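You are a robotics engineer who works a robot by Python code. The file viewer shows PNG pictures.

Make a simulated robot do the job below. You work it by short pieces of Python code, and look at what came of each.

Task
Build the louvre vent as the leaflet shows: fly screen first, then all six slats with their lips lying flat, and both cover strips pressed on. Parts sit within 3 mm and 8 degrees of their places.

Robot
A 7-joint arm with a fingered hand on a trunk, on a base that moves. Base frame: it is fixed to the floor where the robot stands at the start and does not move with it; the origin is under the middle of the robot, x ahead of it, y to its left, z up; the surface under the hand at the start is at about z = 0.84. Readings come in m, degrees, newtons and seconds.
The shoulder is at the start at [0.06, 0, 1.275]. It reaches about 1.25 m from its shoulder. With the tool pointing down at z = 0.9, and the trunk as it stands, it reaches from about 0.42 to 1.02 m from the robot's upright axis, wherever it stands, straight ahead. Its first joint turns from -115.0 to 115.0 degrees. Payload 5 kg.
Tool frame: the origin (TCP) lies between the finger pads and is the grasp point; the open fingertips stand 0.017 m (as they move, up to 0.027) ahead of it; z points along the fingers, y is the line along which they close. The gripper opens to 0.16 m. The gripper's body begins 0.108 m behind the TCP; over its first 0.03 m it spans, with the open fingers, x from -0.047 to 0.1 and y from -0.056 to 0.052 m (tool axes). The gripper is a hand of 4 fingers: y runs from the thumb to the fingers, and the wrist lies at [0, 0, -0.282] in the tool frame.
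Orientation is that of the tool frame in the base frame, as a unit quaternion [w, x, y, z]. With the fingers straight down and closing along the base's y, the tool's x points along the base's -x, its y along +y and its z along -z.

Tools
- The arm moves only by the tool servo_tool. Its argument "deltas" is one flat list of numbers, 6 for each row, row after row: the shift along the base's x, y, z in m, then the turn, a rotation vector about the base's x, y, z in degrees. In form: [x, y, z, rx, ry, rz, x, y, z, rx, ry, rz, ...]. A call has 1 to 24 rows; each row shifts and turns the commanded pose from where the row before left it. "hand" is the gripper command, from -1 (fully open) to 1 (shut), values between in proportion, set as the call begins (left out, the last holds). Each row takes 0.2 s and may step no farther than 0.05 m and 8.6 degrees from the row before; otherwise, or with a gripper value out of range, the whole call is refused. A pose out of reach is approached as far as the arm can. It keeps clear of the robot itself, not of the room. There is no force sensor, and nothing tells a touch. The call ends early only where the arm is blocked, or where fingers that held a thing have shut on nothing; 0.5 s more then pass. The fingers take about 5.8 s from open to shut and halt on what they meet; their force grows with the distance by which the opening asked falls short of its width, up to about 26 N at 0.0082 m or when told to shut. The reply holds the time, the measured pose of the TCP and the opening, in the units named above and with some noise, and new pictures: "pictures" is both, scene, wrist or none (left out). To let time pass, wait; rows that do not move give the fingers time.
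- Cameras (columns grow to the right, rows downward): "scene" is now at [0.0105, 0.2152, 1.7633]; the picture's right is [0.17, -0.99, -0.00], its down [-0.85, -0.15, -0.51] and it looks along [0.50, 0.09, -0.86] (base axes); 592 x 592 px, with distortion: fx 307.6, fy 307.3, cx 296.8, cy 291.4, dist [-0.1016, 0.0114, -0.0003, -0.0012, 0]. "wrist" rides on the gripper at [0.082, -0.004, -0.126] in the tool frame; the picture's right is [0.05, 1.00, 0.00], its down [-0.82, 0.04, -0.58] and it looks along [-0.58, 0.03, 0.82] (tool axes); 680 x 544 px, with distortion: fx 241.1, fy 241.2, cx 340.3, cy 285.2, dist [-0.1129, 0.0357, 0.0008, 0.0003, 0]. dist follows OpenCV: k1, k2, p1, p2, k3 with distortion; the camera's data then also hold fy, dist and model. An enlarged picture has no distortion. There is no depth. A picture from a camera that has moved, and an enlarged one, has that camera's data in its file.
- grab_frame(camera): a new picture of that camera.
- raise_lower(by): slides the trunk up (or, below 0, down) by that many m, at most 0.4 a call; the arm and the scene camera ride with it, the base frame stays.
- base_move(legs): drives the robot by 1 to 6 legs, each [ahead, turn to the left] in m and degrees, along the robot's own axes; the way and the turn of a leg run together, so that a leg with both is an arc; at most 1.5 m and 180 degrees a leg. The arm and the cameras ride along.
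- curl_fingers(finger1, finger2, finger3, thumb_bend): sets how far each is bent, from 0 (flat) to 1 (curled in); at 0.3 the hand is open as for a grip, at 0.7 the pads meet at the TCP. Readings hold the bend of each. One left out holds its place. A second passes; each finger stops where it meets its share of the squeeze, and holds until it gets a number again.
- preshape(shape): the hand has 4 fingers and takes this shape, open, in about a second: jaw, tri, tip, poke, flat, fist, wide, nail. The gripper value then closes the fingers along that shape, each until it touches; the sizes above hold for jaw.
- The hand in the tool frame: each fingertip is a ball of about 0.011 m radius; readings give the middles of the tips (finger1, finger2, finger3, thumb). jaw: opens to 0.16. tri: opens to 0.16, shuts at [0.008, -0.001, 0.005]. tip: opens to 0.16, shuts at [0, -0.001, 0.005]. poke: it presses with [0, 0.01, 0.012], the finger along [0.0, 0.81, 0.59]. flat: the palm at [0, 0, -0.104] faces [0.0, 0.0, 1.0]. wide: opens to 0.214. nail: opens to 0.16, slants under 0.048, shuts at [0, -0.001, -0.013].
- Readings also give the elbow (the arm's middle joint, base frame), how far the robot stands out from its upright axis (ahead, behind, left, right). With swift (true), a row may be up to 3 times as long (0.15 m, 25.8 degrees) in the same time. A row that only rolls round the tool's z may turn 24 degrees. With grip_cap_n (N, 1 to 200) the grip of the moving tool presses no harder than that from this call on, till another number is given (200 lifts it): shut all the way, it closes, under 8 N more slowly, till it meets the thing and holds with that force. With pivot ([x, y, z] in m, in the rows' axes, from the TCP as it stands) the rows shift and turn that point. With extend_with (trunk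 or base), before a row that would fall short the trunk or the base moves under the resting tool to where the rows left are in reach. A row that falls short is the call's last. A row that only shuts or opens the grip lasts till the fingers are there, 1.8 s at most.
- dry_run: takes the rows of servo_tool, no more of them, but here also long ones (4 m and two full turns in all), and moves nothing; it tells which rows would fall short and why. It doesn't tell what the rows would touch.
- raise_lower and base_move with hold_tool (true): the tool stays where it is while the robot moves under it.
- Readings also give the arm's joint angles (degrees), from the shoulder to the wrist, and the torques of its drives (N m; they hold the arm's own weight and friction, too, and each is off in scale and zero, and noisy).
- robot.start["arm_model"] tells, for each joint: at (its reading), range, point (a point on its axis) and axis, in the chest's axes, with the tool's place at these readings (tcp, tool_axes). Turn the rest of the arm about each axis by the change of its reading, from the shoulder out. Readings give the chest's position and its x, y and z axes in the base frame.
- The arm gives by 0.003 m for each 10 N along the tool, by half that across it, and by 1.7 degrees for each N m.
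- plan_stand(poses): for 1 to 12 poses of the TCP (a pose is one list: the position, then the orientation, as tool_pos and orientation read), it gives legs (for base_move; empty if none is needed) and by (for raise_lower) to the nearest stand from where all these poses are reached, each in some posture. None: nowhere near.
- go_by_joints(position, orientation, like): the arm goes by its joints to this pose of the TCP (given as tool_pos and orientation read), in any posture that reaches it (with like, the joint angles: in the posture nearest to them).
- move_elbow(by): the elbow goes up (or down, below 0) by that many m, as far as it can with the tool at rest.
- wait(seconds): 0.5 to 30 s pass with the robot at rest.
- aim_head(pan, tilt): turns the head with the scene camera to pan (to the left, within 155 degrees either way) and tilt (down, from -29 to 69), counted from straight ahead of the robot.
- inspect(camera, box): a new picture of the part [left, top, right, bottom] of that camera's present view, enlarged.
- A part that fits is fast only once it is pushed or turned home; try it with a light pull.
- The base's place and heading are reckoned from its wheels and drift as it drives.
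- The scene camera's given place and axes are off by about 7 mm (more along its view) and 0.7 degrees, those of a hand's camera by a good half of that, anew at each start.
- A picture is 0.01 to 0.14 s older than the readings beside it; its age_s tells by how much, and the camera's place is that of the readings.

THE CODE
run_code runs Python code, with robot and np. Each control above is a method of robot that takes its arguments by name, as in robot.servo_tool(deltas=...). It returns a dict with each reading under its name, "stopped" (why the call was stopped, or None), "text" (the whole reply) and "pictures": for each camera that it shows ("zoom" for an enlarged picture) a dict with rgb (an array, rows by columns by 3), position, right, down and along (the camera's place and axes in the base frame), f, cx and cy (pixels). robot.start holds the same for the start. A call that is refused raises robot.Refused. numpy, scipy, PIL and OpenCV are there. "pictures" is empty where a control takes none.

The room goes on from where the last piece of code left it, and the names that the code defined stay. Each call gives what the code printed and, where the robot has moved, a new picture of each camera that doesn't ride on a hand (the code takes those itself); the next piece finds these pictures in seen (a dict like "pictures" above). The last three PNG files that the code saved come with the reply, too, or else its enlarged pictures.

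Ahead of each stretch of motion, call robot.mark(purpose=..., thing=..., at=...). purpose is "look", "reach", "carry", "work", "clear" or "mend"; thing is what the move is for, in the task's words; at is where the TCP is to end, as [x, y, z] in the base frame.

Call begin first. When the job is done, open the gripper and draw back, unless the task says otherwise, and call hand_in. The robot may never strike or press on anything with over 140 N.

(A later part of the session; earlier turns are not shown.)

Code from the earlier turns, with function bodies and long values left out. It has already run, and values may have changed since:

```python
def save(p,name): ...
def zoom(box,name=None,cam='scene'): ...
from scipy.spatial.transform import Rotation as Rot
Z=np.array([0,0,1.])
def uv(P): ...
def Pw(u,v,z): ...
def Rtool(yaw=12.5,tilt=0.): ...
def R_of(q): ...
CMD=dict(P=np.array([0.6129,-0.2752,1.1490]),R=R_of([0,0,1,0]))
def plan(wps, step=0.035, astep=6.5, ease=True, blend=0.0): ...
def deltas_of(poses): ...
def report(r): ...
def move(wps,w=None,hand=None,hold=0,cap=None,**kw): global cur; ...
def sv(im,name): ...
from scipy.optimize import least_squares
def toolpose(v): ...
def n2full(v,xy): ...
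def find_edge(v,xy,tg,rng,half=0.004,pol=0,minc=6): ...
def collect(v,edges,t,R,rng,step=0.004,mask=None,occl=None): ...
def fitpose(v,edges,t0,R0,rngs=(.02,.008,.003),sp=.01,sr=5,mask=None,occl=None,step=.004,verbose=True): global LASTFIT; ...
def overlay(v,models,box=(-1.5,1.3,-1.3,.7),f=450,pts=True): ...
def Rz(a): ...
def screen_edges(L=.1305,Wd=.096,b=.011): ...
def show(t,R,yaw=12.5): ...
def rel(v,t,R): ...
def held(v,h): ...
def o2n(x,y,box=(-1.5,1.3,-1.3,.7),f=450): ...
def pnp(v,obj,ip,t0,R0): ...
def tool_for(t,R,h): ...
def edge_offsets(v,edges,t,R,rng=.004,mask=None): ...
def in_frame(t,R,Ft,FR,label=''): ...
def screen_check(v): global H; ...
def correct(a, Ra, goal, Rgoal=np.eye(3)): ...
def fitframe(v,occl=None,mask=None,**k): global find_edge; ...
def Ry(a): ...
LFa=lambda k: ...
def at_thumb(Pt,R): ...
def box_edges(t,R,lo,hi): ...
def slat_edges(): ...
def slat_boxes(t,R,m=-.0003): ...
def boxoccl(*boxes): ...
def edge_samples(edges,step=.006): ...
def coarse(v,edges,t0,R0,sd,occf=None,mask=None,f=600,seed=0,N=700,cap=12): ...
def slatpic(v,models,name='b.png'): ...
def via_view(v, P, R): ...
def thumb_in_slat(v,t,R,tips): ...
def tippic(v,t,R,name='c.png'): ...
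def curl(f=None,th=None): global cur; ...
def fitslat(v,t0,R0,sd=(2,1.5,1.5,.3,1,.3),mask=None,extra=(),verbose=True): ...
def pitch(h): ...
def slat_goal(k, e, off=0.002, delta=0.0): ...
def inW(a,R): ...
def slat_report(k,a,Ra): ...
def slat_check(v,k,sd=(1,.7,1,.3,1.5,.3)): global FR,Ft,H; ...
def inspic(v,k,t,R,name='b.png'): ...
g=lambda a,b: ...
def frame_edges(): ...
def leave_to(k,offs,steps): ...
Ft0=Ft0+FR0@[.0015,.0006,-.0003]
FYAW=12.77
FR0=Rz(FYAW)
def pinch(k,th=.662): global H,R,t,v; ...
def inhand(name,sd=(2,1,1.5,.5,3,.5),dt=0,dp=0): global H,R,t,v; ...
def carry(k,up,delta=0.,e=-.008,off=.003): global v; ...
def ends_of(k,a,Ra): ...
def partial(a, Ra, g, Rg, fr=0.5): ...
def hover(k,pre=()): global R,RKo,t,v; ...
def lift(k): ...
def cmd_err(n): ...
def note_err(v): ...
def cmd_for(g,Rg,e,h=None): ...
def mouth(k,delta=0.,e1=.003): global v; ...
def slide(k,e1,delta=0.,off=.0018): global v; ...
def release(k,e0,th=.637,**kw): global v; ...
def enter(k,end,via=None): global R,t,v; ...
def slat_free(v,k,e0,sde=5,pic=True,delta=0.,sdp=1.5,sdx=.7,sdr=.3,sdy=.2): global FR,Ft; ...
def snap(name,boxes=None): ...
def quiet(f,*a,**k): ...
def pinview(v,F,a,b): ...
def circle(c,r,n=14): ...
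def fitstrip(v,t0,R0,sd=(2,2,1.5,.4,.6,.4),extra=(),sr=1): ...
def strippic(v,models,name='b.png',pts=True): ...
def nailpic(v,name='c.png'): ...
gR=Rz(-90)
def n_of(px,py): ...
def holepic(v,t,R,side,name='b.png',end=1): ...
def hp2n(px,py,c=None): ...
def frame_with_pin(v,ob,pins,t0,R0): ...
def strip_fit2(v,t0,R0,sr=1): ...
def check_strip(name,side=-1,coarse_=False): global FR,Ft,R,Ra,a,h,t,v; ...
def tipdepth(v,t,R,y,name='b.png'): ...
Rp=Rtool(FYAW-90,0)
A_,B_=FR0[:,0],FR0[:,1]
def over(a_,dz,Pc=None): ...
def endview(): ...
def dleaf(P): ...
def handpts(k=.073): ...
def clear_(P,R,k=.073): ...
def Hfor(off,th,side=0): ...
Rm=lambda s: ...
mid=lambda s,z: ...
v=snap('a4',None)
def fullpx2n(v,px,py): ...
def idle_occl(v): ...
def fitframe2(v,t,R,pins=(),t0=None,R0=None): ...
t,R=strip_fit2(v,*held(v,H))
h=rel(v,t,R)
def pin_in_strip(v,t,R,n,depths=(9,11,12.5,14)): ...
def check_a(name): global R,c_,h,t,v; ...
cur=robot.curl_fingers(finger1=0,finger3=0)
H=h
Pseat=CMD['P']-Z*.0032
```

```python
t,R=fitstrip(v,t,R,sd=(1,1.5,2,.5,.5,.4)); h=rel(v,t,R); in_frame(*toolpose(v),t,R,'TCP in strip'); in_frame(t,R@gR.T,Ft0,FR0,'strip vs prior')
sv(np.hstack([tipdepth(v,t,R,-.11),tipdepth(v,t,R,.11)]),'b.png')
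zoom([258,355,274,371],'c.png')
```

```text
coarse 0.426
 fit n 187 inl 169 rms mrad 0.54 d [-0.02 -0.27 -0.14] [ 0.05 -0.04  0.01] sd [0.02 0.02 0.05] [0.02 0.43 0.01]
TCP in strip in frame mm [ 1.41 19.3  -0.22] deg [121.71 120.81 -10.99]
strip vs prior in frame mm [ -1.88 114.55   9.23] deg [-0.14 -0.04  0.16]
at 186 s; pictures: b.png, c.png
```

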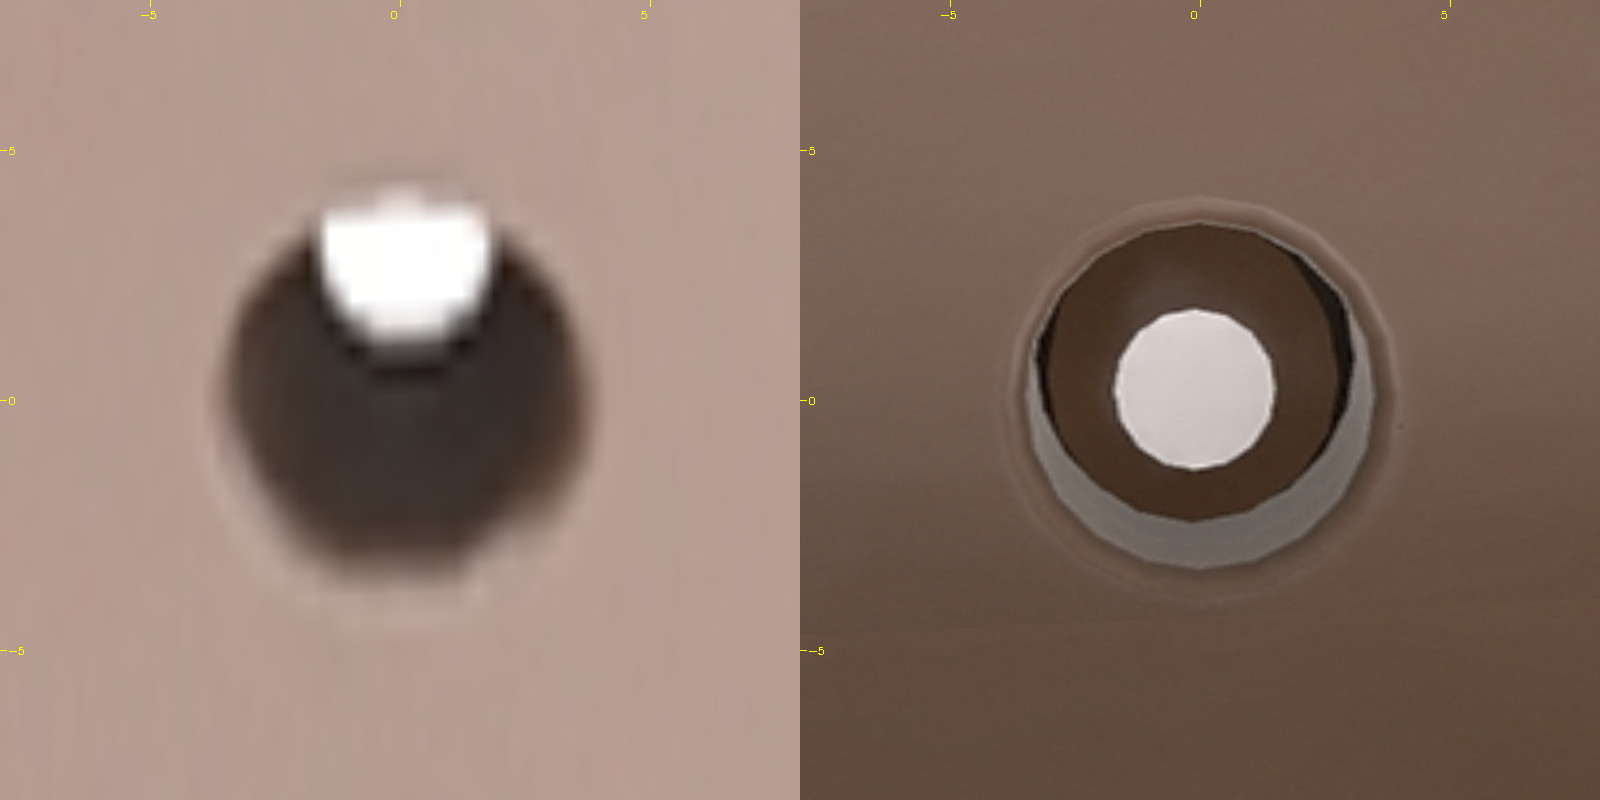

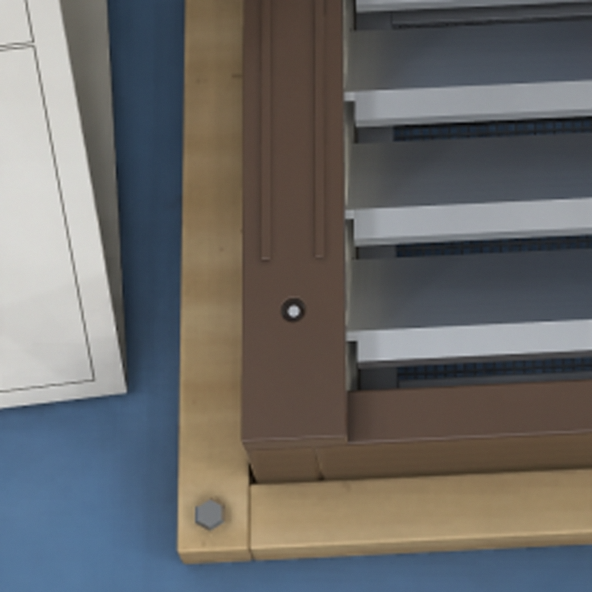

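```python
P0,R0=CMD['P'].copy(),CMD['R'].copy()
Pc_a=P0-A_*.0193-B_*.0008
Rq=Rtool(FYAW-90,3)
ov=lambda a_,dz,db=0: over(a_,dz,Pc_a)+B_*db
robot.mark(purpose='clear',thing='second cover strip',at=[float(x) for x in P0+Z*.018])
r=move([(P0-Z*.001,R0,.0005),(P0+Z*.018+A_*.004,R0,.010)],w=.032,cap=200,ease=False)
print(cur['shape'],cur['bend'],cur['fingertips'])
if cur['shape']=='nail' and cur['width']<.04:
    robot.mark(purpose='work',thing='second cover strip',at=[float(x) for x in ov(.106,-.006)])
    wps=[(ov(.094,.012),Rq,.016),(ov(.106,.005),Rq,.010),(ov(.106,-.004),Rq,.004),(ov(.106,-.018),Rq,.005)]
    print(min(clear_(P,Rr)[0] for P,Rr in plan(wps,blend=.6)))
    r=move(wps,blend=.6,hand=1,hold=1)
    print(cur['bend'],cur['fingertips'],cur['joint torques'])
p=robot.grab_frame(camera='wrist'); save(p['pictures']['wrist'],'a.png')
sv(endview(),'b.png')
```

```text
t 188.2 stopped None uv [0.5202 0.3006 0.9162] err mm [1.2 2.1 0.2] rot err [-0.   -0.05 -0.08] w 0.0307
nail [0.01, 0.67, 0.01, 0.52] [[0.0302, 0.1256, -0.015], [0.0001, 0.0258, -0.0124], [-0.0303, 0.1253, -0.0155], [-0.0006, -0.029, -0.0143]]
8.3
t 191.3 stopped None uv [0.6033 0.3024 0.8953] err mm [ 1.6  3.5 11.8] rot err [ 0.24  0.08 -0.03] w 0.0
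[0.21, 0.77, 0.22, 0.89] [[0.0303, 0.1019, 0.0009], [-0.0003, 0.0067, -0.014], [-0.0293, 0.1011, 0.0017], [0.0007, -0.0105, -0.0163]] [1.37, -31.22, -3.03, -4.13, 0.15, -0.88, -0.31]
at 191 s; pictures: scene, a.png, b.png
```

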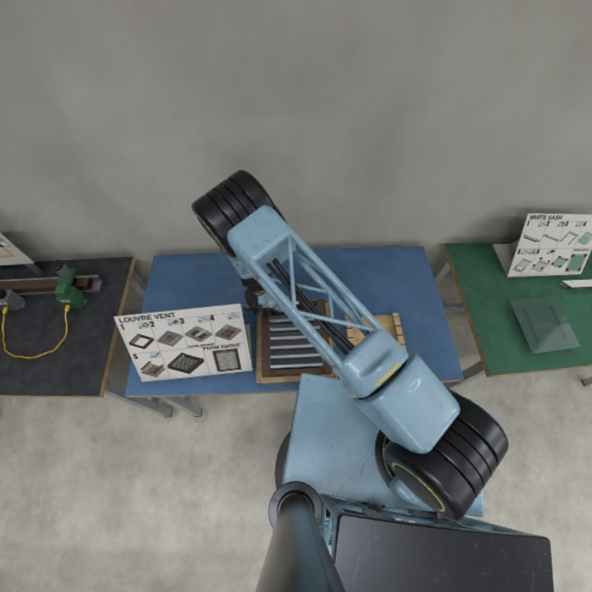

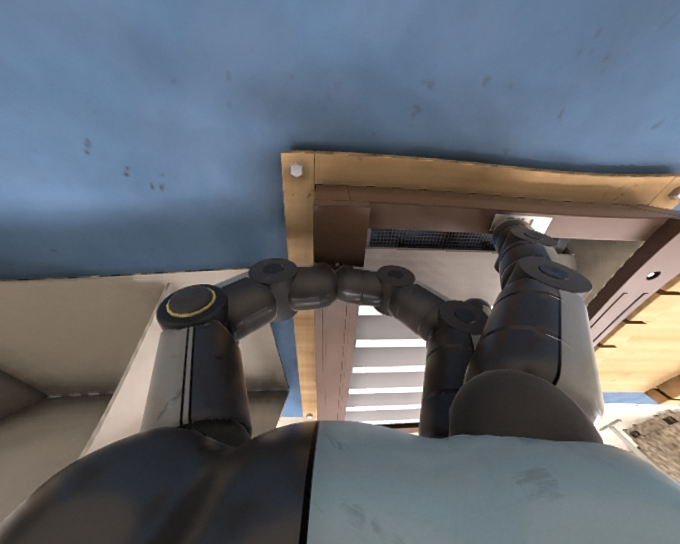

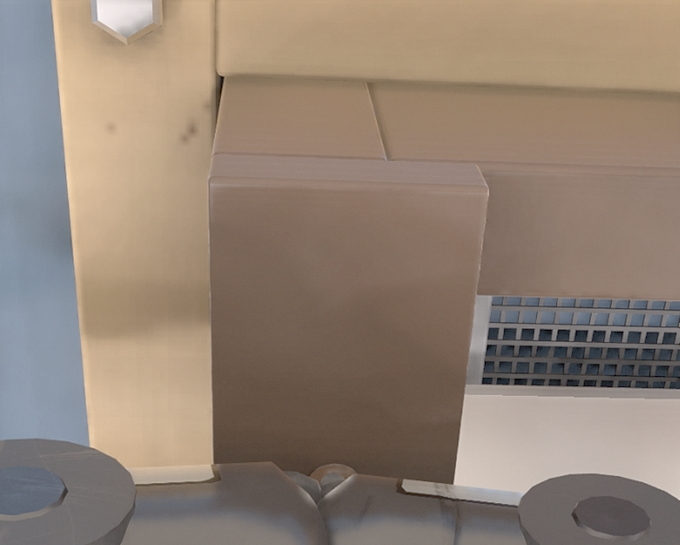

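```python
Rq2=Rtool(FYAW-90,4)
wps=[(ov(.106,.006),Rq,.008),(ov(.085,.024,-.035),Rq,.025),(ov(.03,.026,-.058),Rq,.036),(ov(-.085,.026,-.06),Rq2,.036),(ov(-.122,.022,-.04),Rq2,.028),(ov(-.120,.012,-.003),Rq2,.022),(ov(-.116,.003,-.001),Rq2,.007),(ov(-.116,-.018,-.001),Rq2,.005)]
ps=plan(wps,blend=.6); print(len(ps))
for P,Rr in ps: print(np.round(uv(P),3),clear_(P+B_*.003+Z*max(0,.895-P[2]),Rr,.066))
print(robot.dry_run(deltas=deltas_of(ps))['text'])
```

```text
20
[0.602 0.299 0.887] (np.float64(44.6), array([-0.047, -0.038, -0.167]))
[0.602 0.299 0.895] (np.float64(44.5), array([-0.047, -0.038, -0.167]))
[0.602 0.299 0.903] (np.float64(40.9), array([-0.045, -0.042, -0.167]))
[0.597 0.29  0.912] (np.float64(36.6), array([-0.043, -0.046, -0.167]))
[0.585 0.272 0.921] (np.float64(37.5), array([-0.034, -0.054, -0.167]))
[0.562 0.256 0.926] (np.float64(41.7), array([-0.026, -0.058, -0.167]))
[0.529 0.244 0.927] (np.float64(49.9), array([-0.015, -0.06 , -0.167]))
[0.495 0.24  0.928] (np.float64(38.4), array([ 0.   , -0.066, -0.058]))
[0.46  0.239 0.928] (np.float64(29.9), array([ 0.   , -0.066, -0.058]))
[0.425 0.239 0.927] (np.float64(33.0), array([ 0.   , -0.066, -0.058]))
[0.396 0.246 0.926] (np.float64(41.0), array([ 0.   , -0.066, -0.058]))
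[0.377 0.26  0.923] (np.float64(45.6), array([ 0.   , -0.066, -0.058]))
[0.375 0.28  0.918] (np.float64(39.3), array([ 0.   , -0.045, -0.034]))
[0.377 0.294 0.912] (np.float64(27.2), array([ 0.09,  0.  , -0.13]))
[0.379 0.296 0.906] (np.float64(23.0), array([ 0.   , -0.036, -0.024]))
[0.38  0.297 0.901] (np.float64(19.8), array([ 0.   , -0.036, -0.024]))
[0.38  0.297 0.896] (np.float64(17.6), array([ 0.   , -0.036, -0.024]))
[0.38  0.297 0.891] (np.float64(17.3), array([ 0.   , -0.036, -0.024]))
[0.38  0.297 0.886] (np.float64(17.3), array([ 0.   , -0.036, -0.024]))
[0.38  0.297 0.884] (np.float64(17.3), array([ 0.   , -0.036, -0.024]))
every row is in reach
fingertips at the last pose, as now bent (base frame): [[0.359, 0.281, 0.89], [0.309, 0.369, 0.898], [0.301, 0.27, 0.889], [0.305, 0.384, 0.9]]
at 191 s; pictures: scene
```

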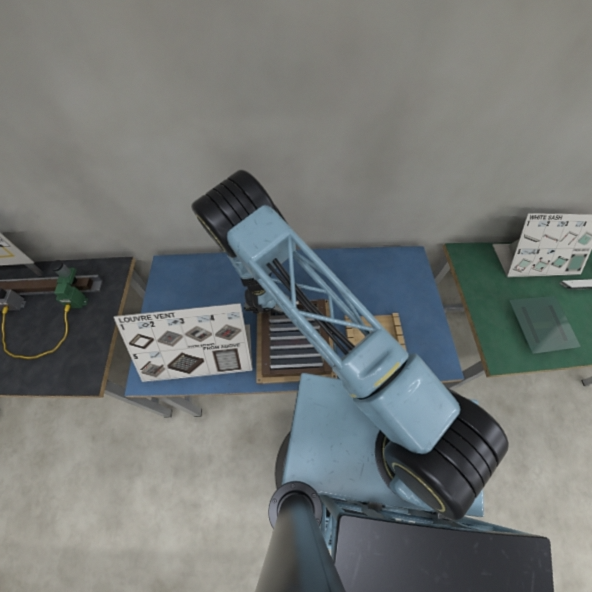

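```python
robot.mark(purpose='work',thing='second cover strip',at=[float(x) for x in ov(-.116,-.006)])
r=move(wps,blend=.6,hold=1)
print(cur['bend'],cur['fingertips'],cur['joint torques'])
p=robot.grab_frame(camera='wrist'); save(p['pictures']['wrist'],'a.png')
zoom([195,285,305,395],'b.png')
```

```text
t 196.0 stopped None uv [0.3821 0.3009 0.8922] err mm [2.4 4.1 8.7] rot err [ 0.3  -0.04  0.1 ] w 0.0048
[0.06, 0.76, 0.07, 0.91] [[0.03, 0.1189, -0.0099], [0.0002, 0.0081, -0.0156], [-0.0297, 0.1185, -0.0096], [-0.0005, -0.0092, -0.0191]] [1.61, -25.38, -3.23, 4.19, -0.02, 0.52, -0.28]
at 196 s; pictures: scene, a.png, b.png
```

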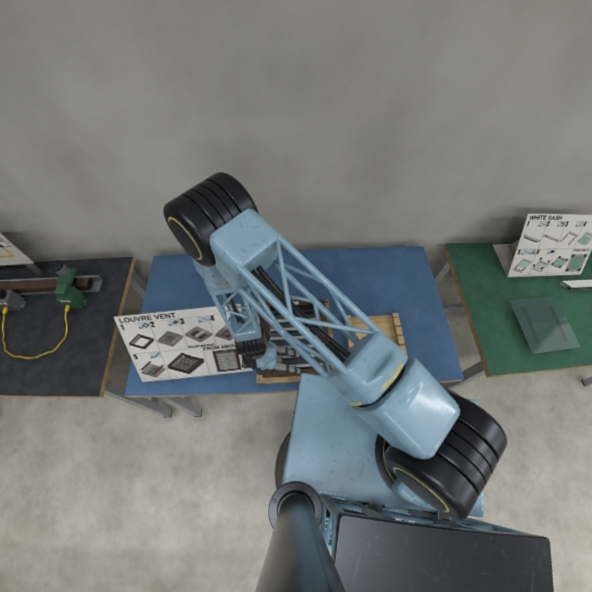

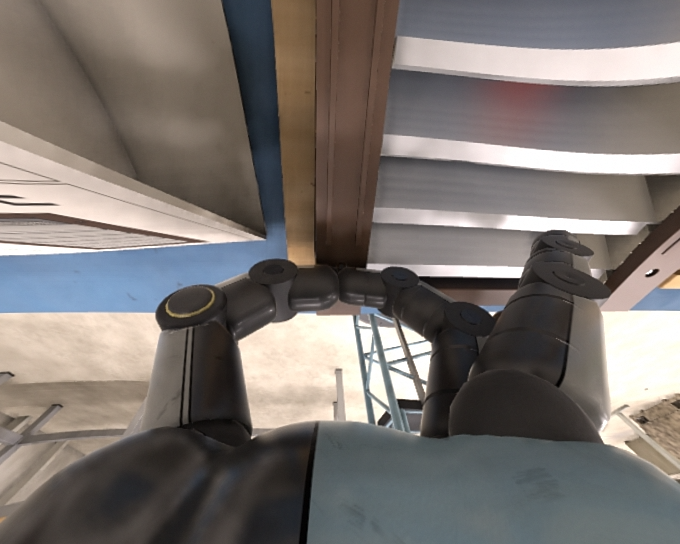

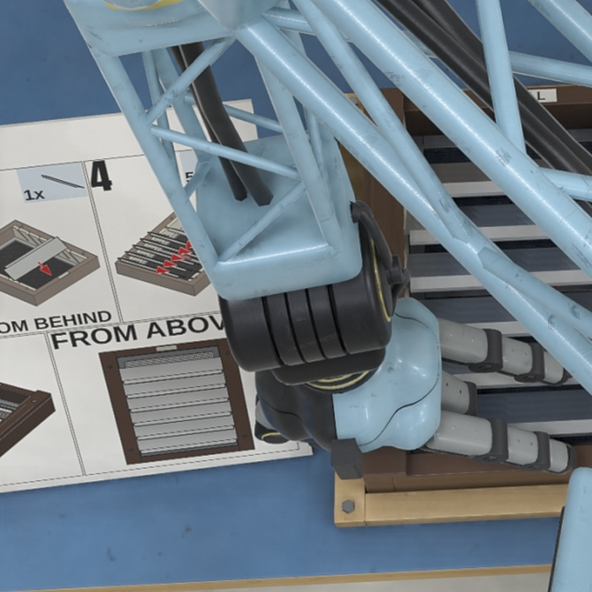

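```python
Pend=Pw(.47,-.06,1.05)
wps=[(ov(-.117,.006,-.001),Rq2,.008),(ov(-.118,.035,-.035),Rq2,.022),(Pend,Rp,.04)]
ps=plan(wps,blend=.8); print(len(ps),min(clear_(P+B_*.003+Z*max(0,.895-P[2]),Rr,.075)[0] for P,Rr in ps))
txt=robot.dry_run(deltas=deltas_of(ps))['text']; print(txt)
assert 'every row' in txt
robot.mark(purpose='clear',thing='louvre vent',at=[float(x) for x in Pend])
r=move(wps,blend=.8,hand=-1,hold=2)
print(cur['bend'],cur['width'])
zf=zoom([250,292,345,387],'a.png')
zoom([125,335,255,390],'b.png')
p=robot.grab_frame(camera='wrist'); save(p['pictures']['wrist'],'c.png')
```

```text
15 16.3
every row is in reach
fingertips at the last pose, as now bent (base frame): [[0.529, -0.065, 1.06], [0.475, 0.037, 1.066], [0.47, -0.078, 1.06], [0.471, 0.053, 1.069]]
t 197.1 stopped stopped in row 4: the arm was blocked; the commanded pose is now the measured one uv [0.3813 0.2977 0.9137] err mm [ -88.7  357.7 -136.3] rot err [-3.81 -0.05 -0.01] w 0.0577
t: 197.1
tool_pos: [0.3078, 0.3732, 0.9137]
orientation: [0.033, 0.993, 0.111, 0.004]
width: 0.0577
shape: nail
bend: [0.01, 0.62, 0.01, 0.45]
fingertips: [[0.0299, 0.1249, -0.0143], [0.0002, 0.032, -0.0047], [-0.0297, 0.1236, -0.015], [-0.0004, -0.0529, 0.0017]]
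joint angles: [-56.4, 67.3, 1.3, 120.2, 38.2, -6.4, 96.3]
joint torques: [2.52, -40.64, -0.57, 0.52, -0.15, 0.08, -0.14]
elbow: [0.3254, 0.3949, 1.657]
joints allow a turn about the tool's z of: [150.0, -360.0]
trunk travel left (down, up): [-0.862, 0.128]
robot x, y, heading: [0.0025, 0.0023, 0.1]
stands out: [0.412, 0.31, 0.494, 0.35]
chest position: [0.0008, 0.002, 1.5039]
chest axes: [[1.0, 0.0011, 0.0001], [-0.0011, 1.0, -0.0016], [-0.0001, 0.0016, 1.0]]
head pan, tilt: [9.8, 59.5]
stopped in row 4: the arm was blocked; the commanded pose is now the measured one
[0.01, 0.62, 0.01, 0.45] 0.0577
at 198 s; pictures: scene, a.png, b.png, c.png
```

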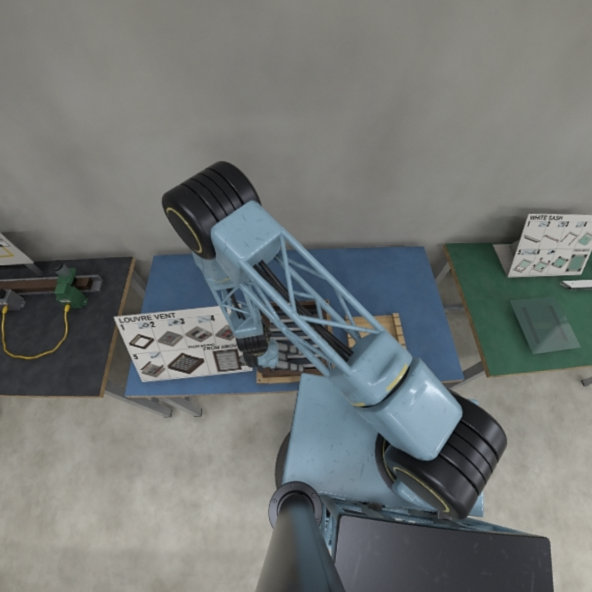

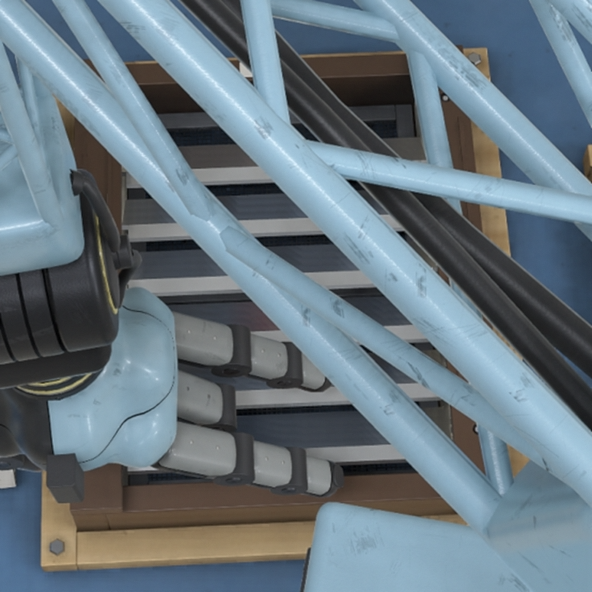

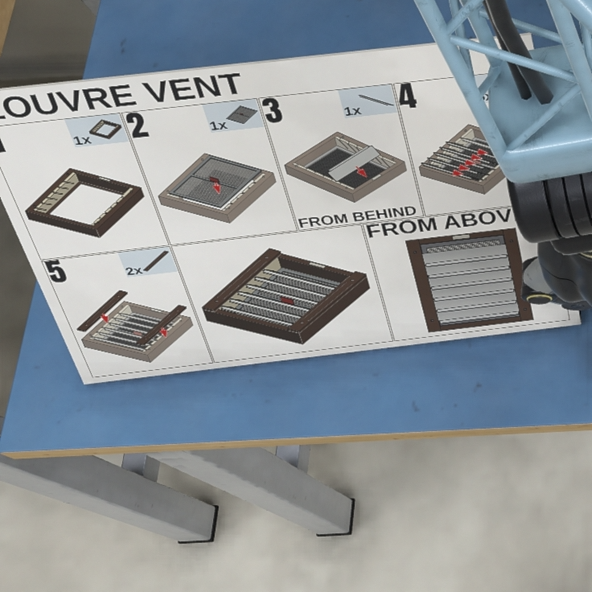

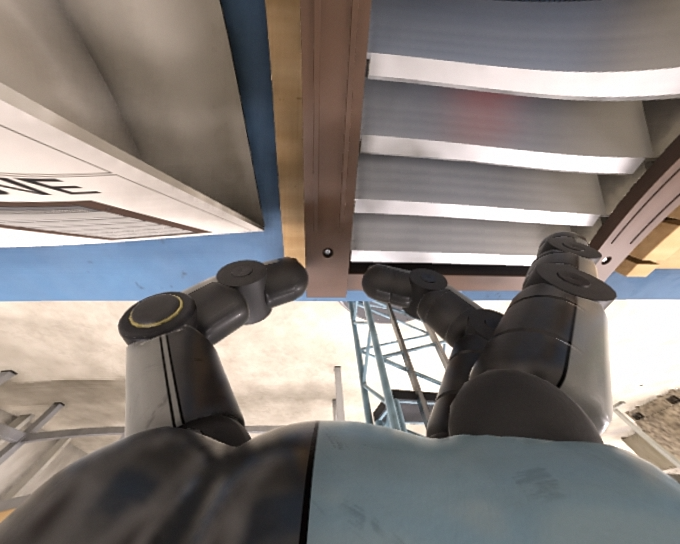

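```python
p=robot.grab_frame(camera='wrist'); print(p['text']); save(p['pictures']['wrist'],'c.png')
zoom([195,285,305,395],'b.png')
for P,Rr in ps[:6]: print(np.round(uv(P),4))
```

```text
taken
[0.3796 0.2968 0.8875]
[0.3792 0.2968 0.8954]
[0.3789 0.2962 0.9036]
[0.3785 0.2881 0.9145]
[0.3784 0.2718 0.9283]
[0.383  0.2462 0.9418]
at 198 s; pictures: c.png, b.png
```

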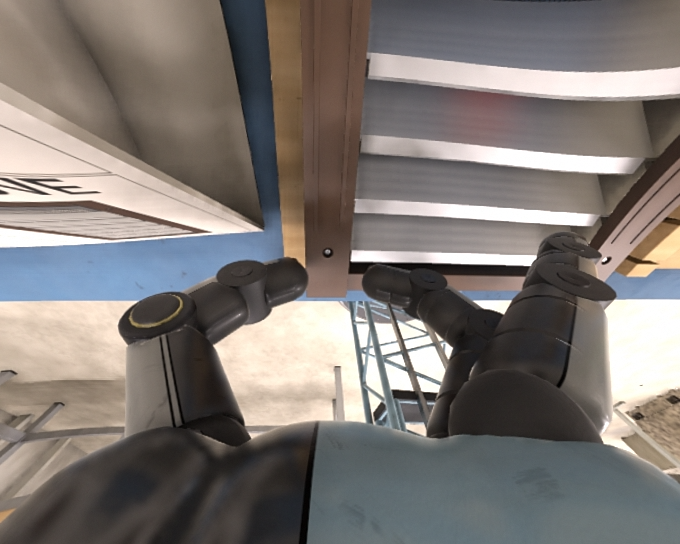

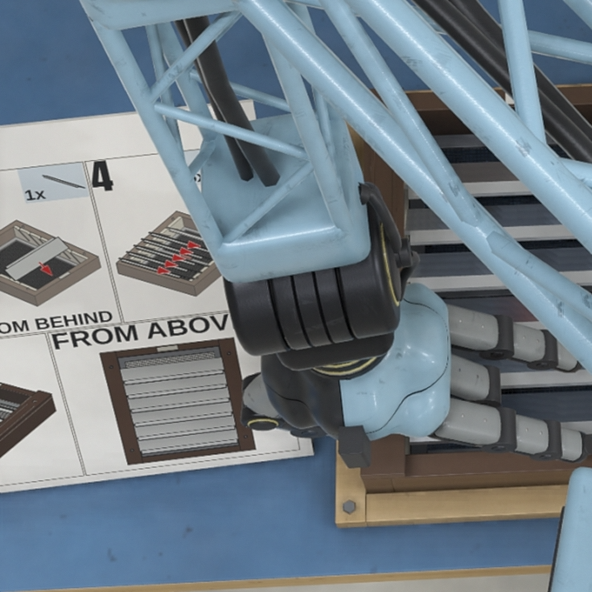

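```python
d=robot.dry_run(deltas=[0,0,0,0,0,0]); print(d['text'])
import re,ast
tips=np.array(ast.literal_eval(re.search(r'(\[\[.*\]\])',d['text']).group(1)))
Pn,Rn=np.array(cur['tool_pos']),R_of(cur['orientation'])
print(np.round((tips-Pn)@Rn,4)); print([np.round(uv(x),3) for x in tips])
w_=p['pictures']['wrist']; print({k:x for k,x in w_.items() if k!='rgb'}); print('cam expected',Pn+Rn@[.082,-.004,-.126])
z1=zoom([100,180,480,400],None,'wrist')['rgb']; sv((255*(np.asarray(z1)/255.)**.7).astype(np.uint8),'a.png')
zoom([230,335,290,385],'b.png')
```

```text
every row is in reach
fingertips at the last pose, as now bent (base frame): [[0.367, 0.257, 0.938], [0.316, 0.347, 0.928], [0.308, 0.244, 0.937], [0.304, 0.398, 0.928]]
[[ 0.0321  0.1277 -0.0158]
 [ 0.0022  0.0283 -0.0124]
 [-0.0283  0.1273 -0.0149]
 [ 0.0018 -0.024  -0.0159]]
[array([0.414, 0.171, 0.938]), array([0.384, 0.27 , 0.928]), array([0.354, 0.172, 0.937]), array([0.383, 0.323, 0.928])]
{'position': array([0.387 , 0.4023, 1.0395]), 'right': array([ 0.2702, -0.9604,  0.068 ]), 'down': array([-0.7957, -0.183 ,  0.5774]), 'along': array([-0.5421, -0.2101, -0.8137]), 'f': 241.1, 'cx': 340.3, 'cy': 285.2, 'fy': 241.2, 'dist': array([-0.1129,  0.0357,  0.0008,  0.0003,  0.    ]), 'model': 'radial', 'age_s': 0.114}
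cam expected [0.385  0.4034 1.0392]
at 198 s; pictures: scene, a.png, b.png
```

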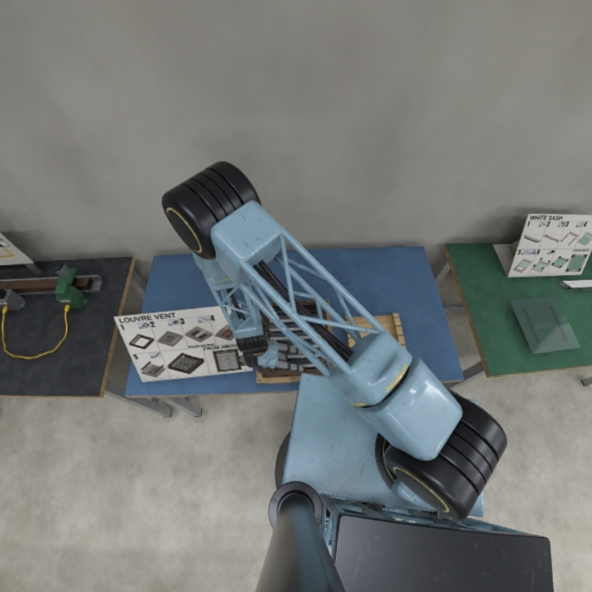

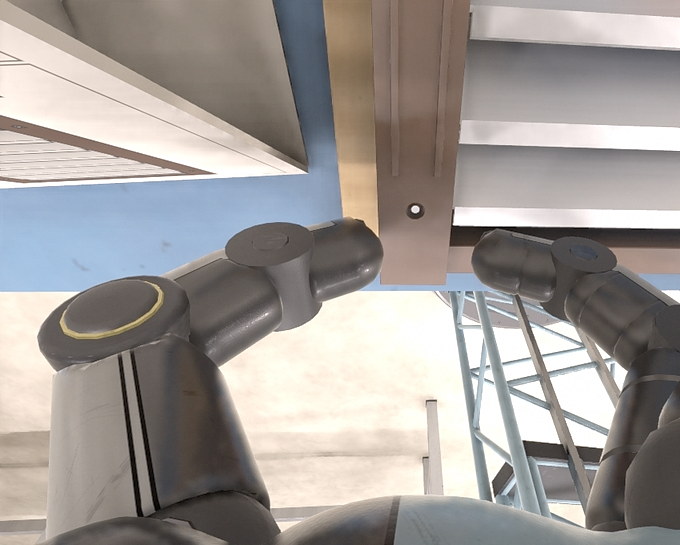

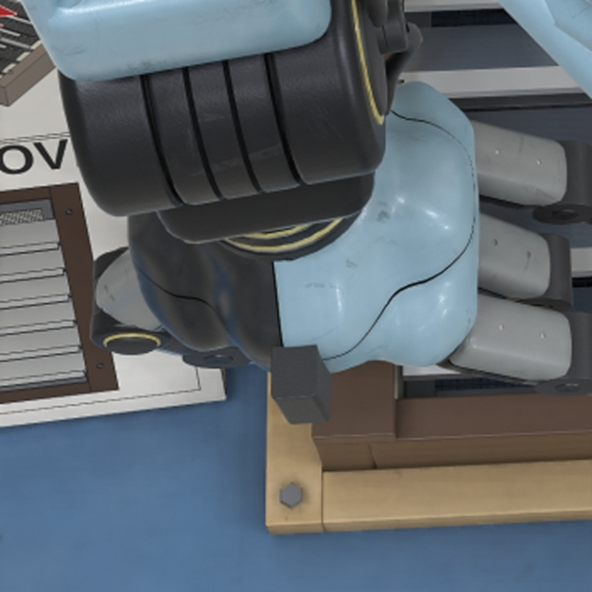

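```python
CMD['P'],CMD['R']=Pn.copy(),Rn.copy()
Pm=Pn+Z*.075-B_*.07
wps=[(Pn+Z*.035-A_*.003,Rn,.015),(Pm,Rn,.03)]
ps=plan(wps,blend=.8); print(len(ps),min(clear_(P+B_*.003,Rr,.078)[0] for P,Rr in ps))
txt=robot.dry_run(deltas=deltas_of(ps))['text']; print(txt); assert 'every row' in txt
robot.mark(purpose='clear',thing='louvre vent',at=[float(x) for x in Pend])
r=move(wps,blend=.8,w=.032)
if not r['stopped']:
    r=move([(Pend,Rp,.035)],hand=-1,hold=3)
print(cur['bend'],cur['width'],cur['robot x, y, heading'])
zf=zoom([250,292,345,387],'a.png')
p=robot.grab_frame(camera='wrist'); save(p['pictures']['wrist'],'c.png')
```

```text
7 24.7
every row is in reach
fingertips at the last pose, as now bent (base frame): [[0.382, 0.188, 1.013], [0.331, 0.279, 1.003], [0.323, 0.176, 1.012], [0.32, 0.33, 1.003]]
t 199.4 stopped None uv [0.3843 0.2249 0.9897] err mm [ 2.7 -2.9  1. ] rot err [-0.02 -0.23  0.01] w 0.031
t 202.2 stopped None uv [ 0.4725 -0.0641  1.0505] err mm [ 2.5 -4.1  0.5] rot err [-0.01 -0.11 -0.03] w 0.1597
[0.01, 0.3, 0.01, 0.3] 0.1597 [0.0025, 0.0023, -0.0]
at 202 s; pictures: scene, a.png, c.png
```

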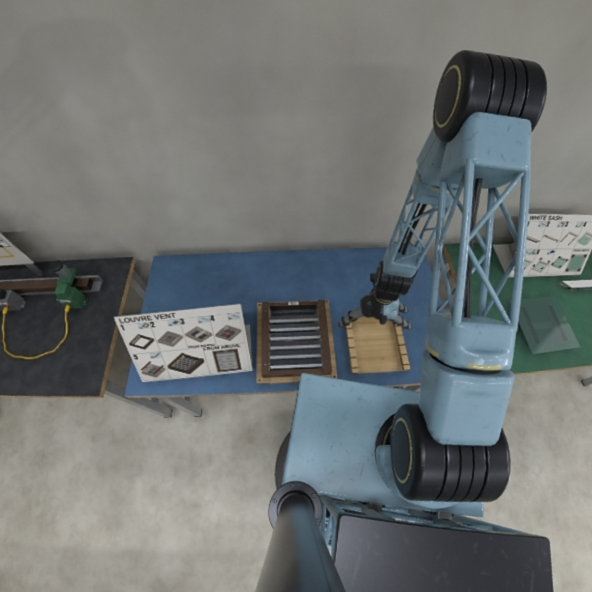

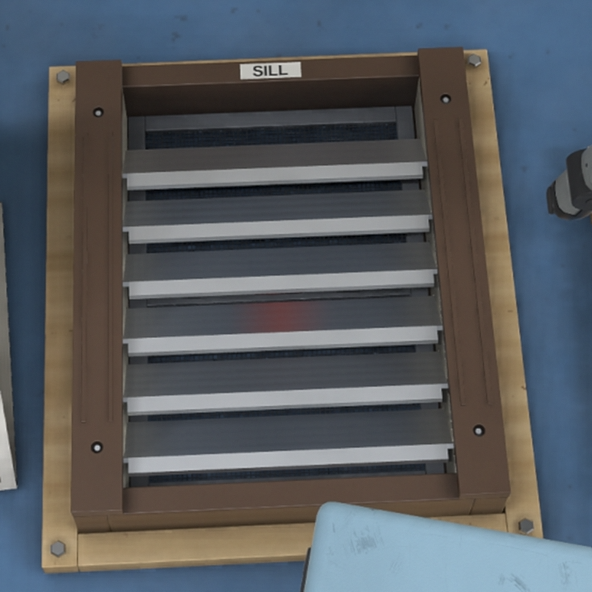

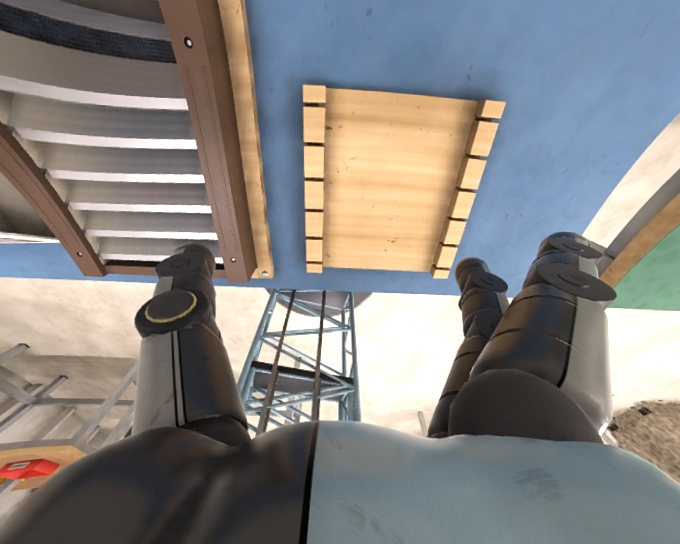

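```python
g_=lambda z,ga=.7:(255*(np.asarray(z['rgb'])/255.)**ga).astype(np.uint8)
sv(np.vstack([np.hstack([g_(zoom([248,293,298,343])),g_(zoom([293,293,343,343]))]),np.hstack([g_(zoom([258,355,274,371])),g_(zoom([295,337,345,387]))])]),'a.png')
sv(np.hstack([g_(zoom([10,170,150,290],None,'wrist')),g_(zoom([150,150,310,295],None,'wrist'))]),'b.png')
sv(g_(zoom([0,0,280,224],None,'wrist')),'c.png')
```

```text
at 202 s; pictures: a.png, b.png, c.png
```

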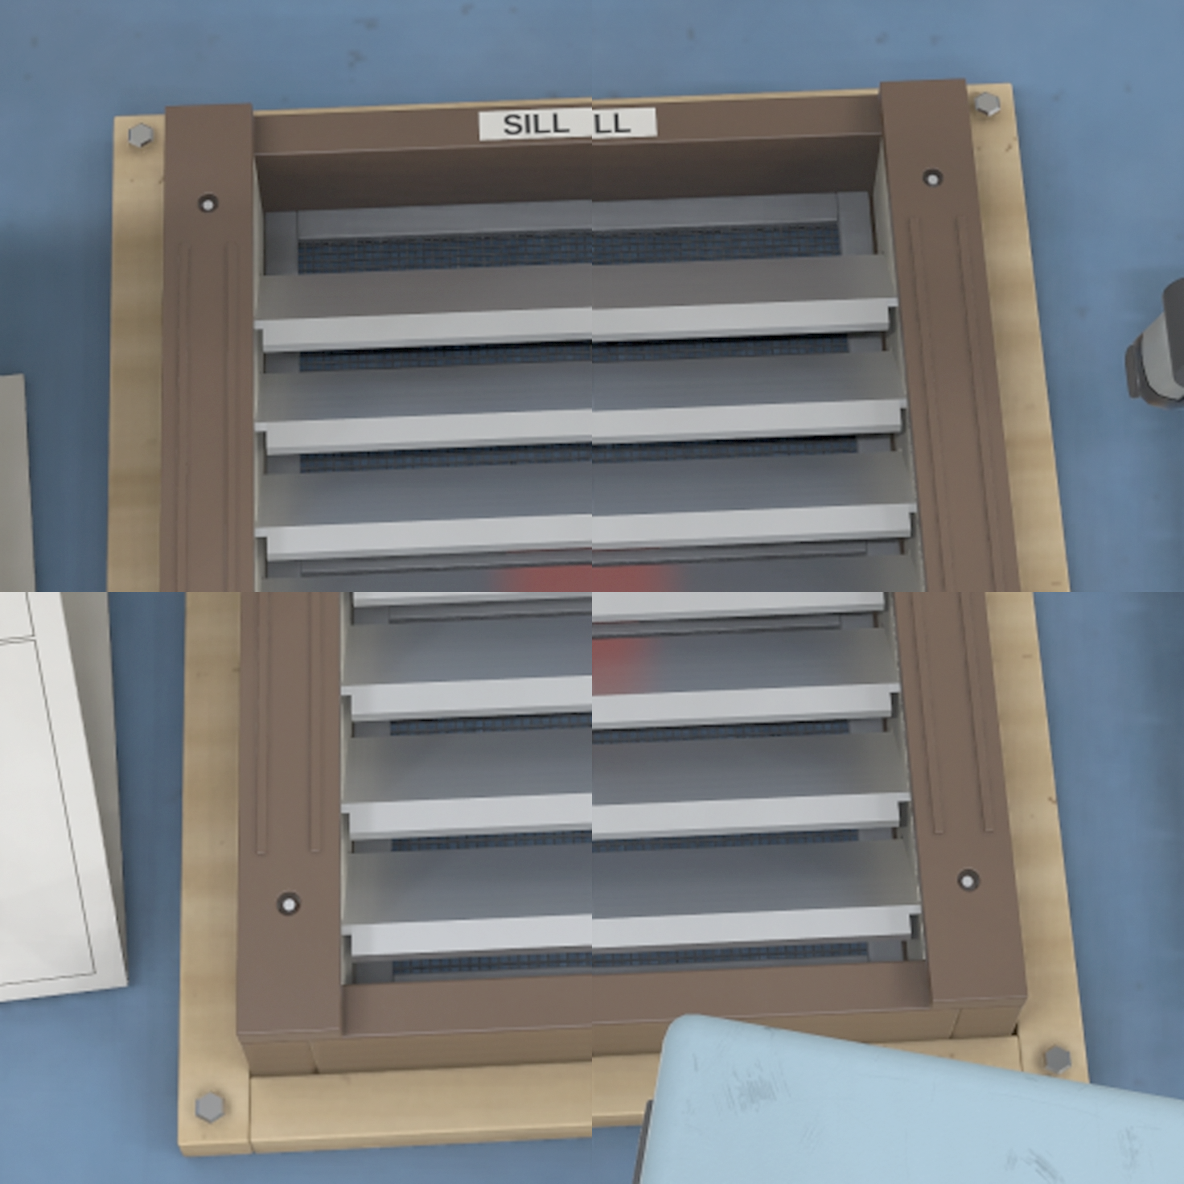

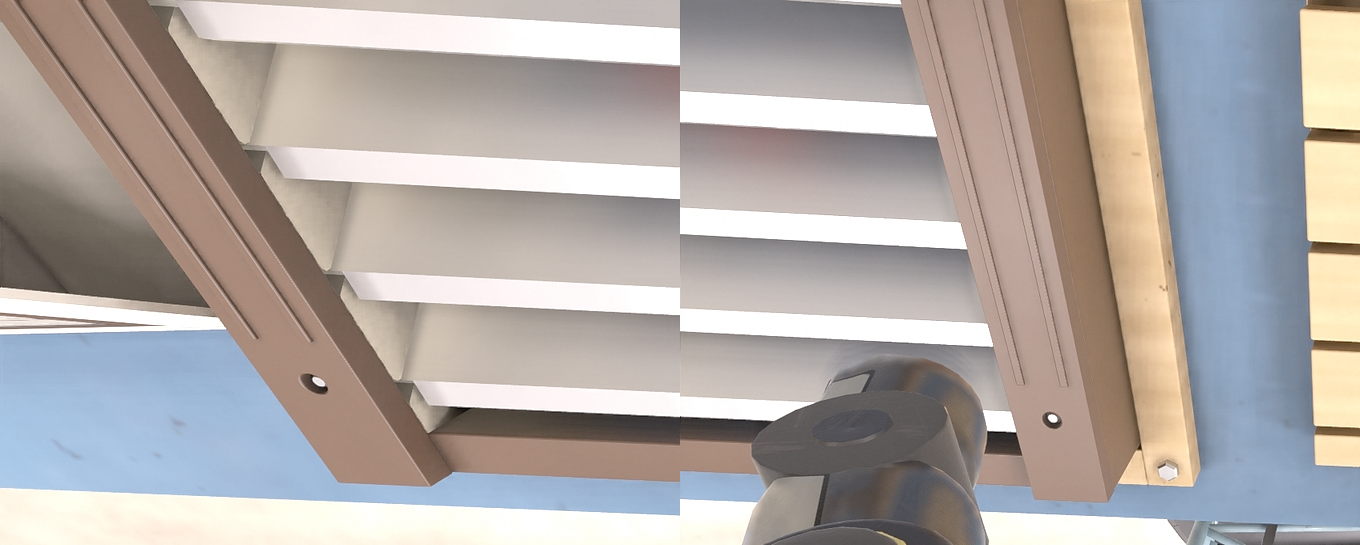

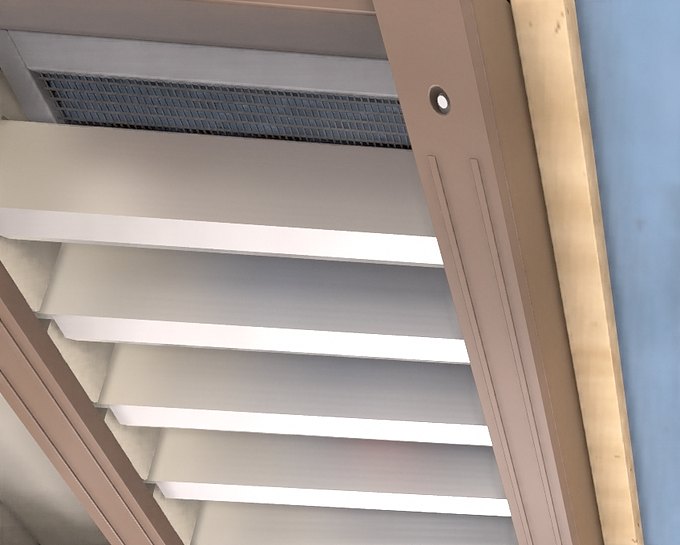

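```python
def hole_off(box,c0):
    im=np.mean([np.asarray(zoom(box)['rgb'],float) for _ in range(4)],0)
    x,y=c0; s=im[y-22:y+23,x-22:x+23]; yy,xx=np.mgrid[-22:23,-22:23]
    bg=np.median(s[np.hypot(xx,yy)>17],0)
    def f(p):
        sg=lambda d:1/(1+np.exp(d/.6))
        ho=sg(np.hypot(xx-p[0],(yy-p[1])/p[6])-p[2])[...,None]; pi=sg(np.hypot(xx-p[3],(yy-p[4])/p[6])-p[5])[...,None]
        return ((bg*(1-ho)+ho*p[7:10])*(1-pi)+pi*p[10:13]-s).ravel()
    p=least_squares(f,np.r_[0,0,12,0,1,5.5,.97,[45]*3,[170]*3]).x
    return np.round((p[3:5]-p[:2])/p[2]*3.6,2),round(p[2],1)
for nm,box,c0 in (('near left',[258,355,274,371],(288,312)),('near right',[295,337,345,387],(376,288)),('far left',[248,293,298,343],(207,203)),('far right',[293,293,343,343],(341,178))):
    print(nm,hole_off(box,c0))
zoom([110,230,430,420],'a.png')
```

```text
near left (array([0.13, 0.18]), np.float64(11.8))
near right (array([-0.37,  0.37]), np.float64(11.1))
far left (array([-0.02,  0.54]), np.float64(10.2))
far right (array([0.06, 0.75]), np.float64(9.7))
at 202 s; pictures: a.png
```

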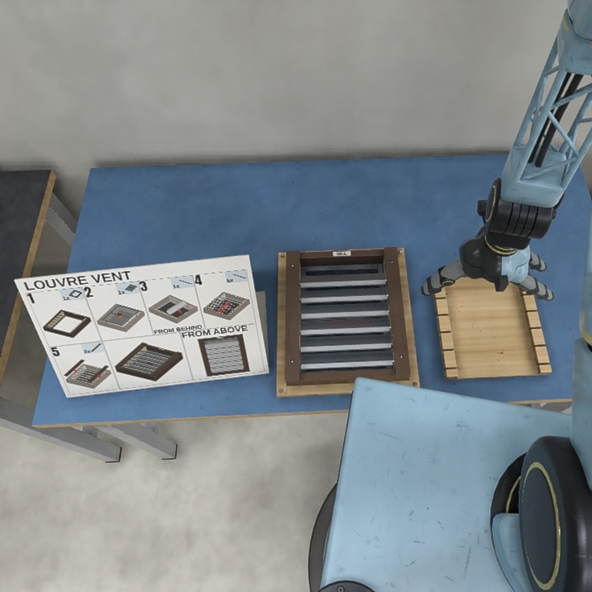

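Request:
hand_in()

```text
Handed in.
```

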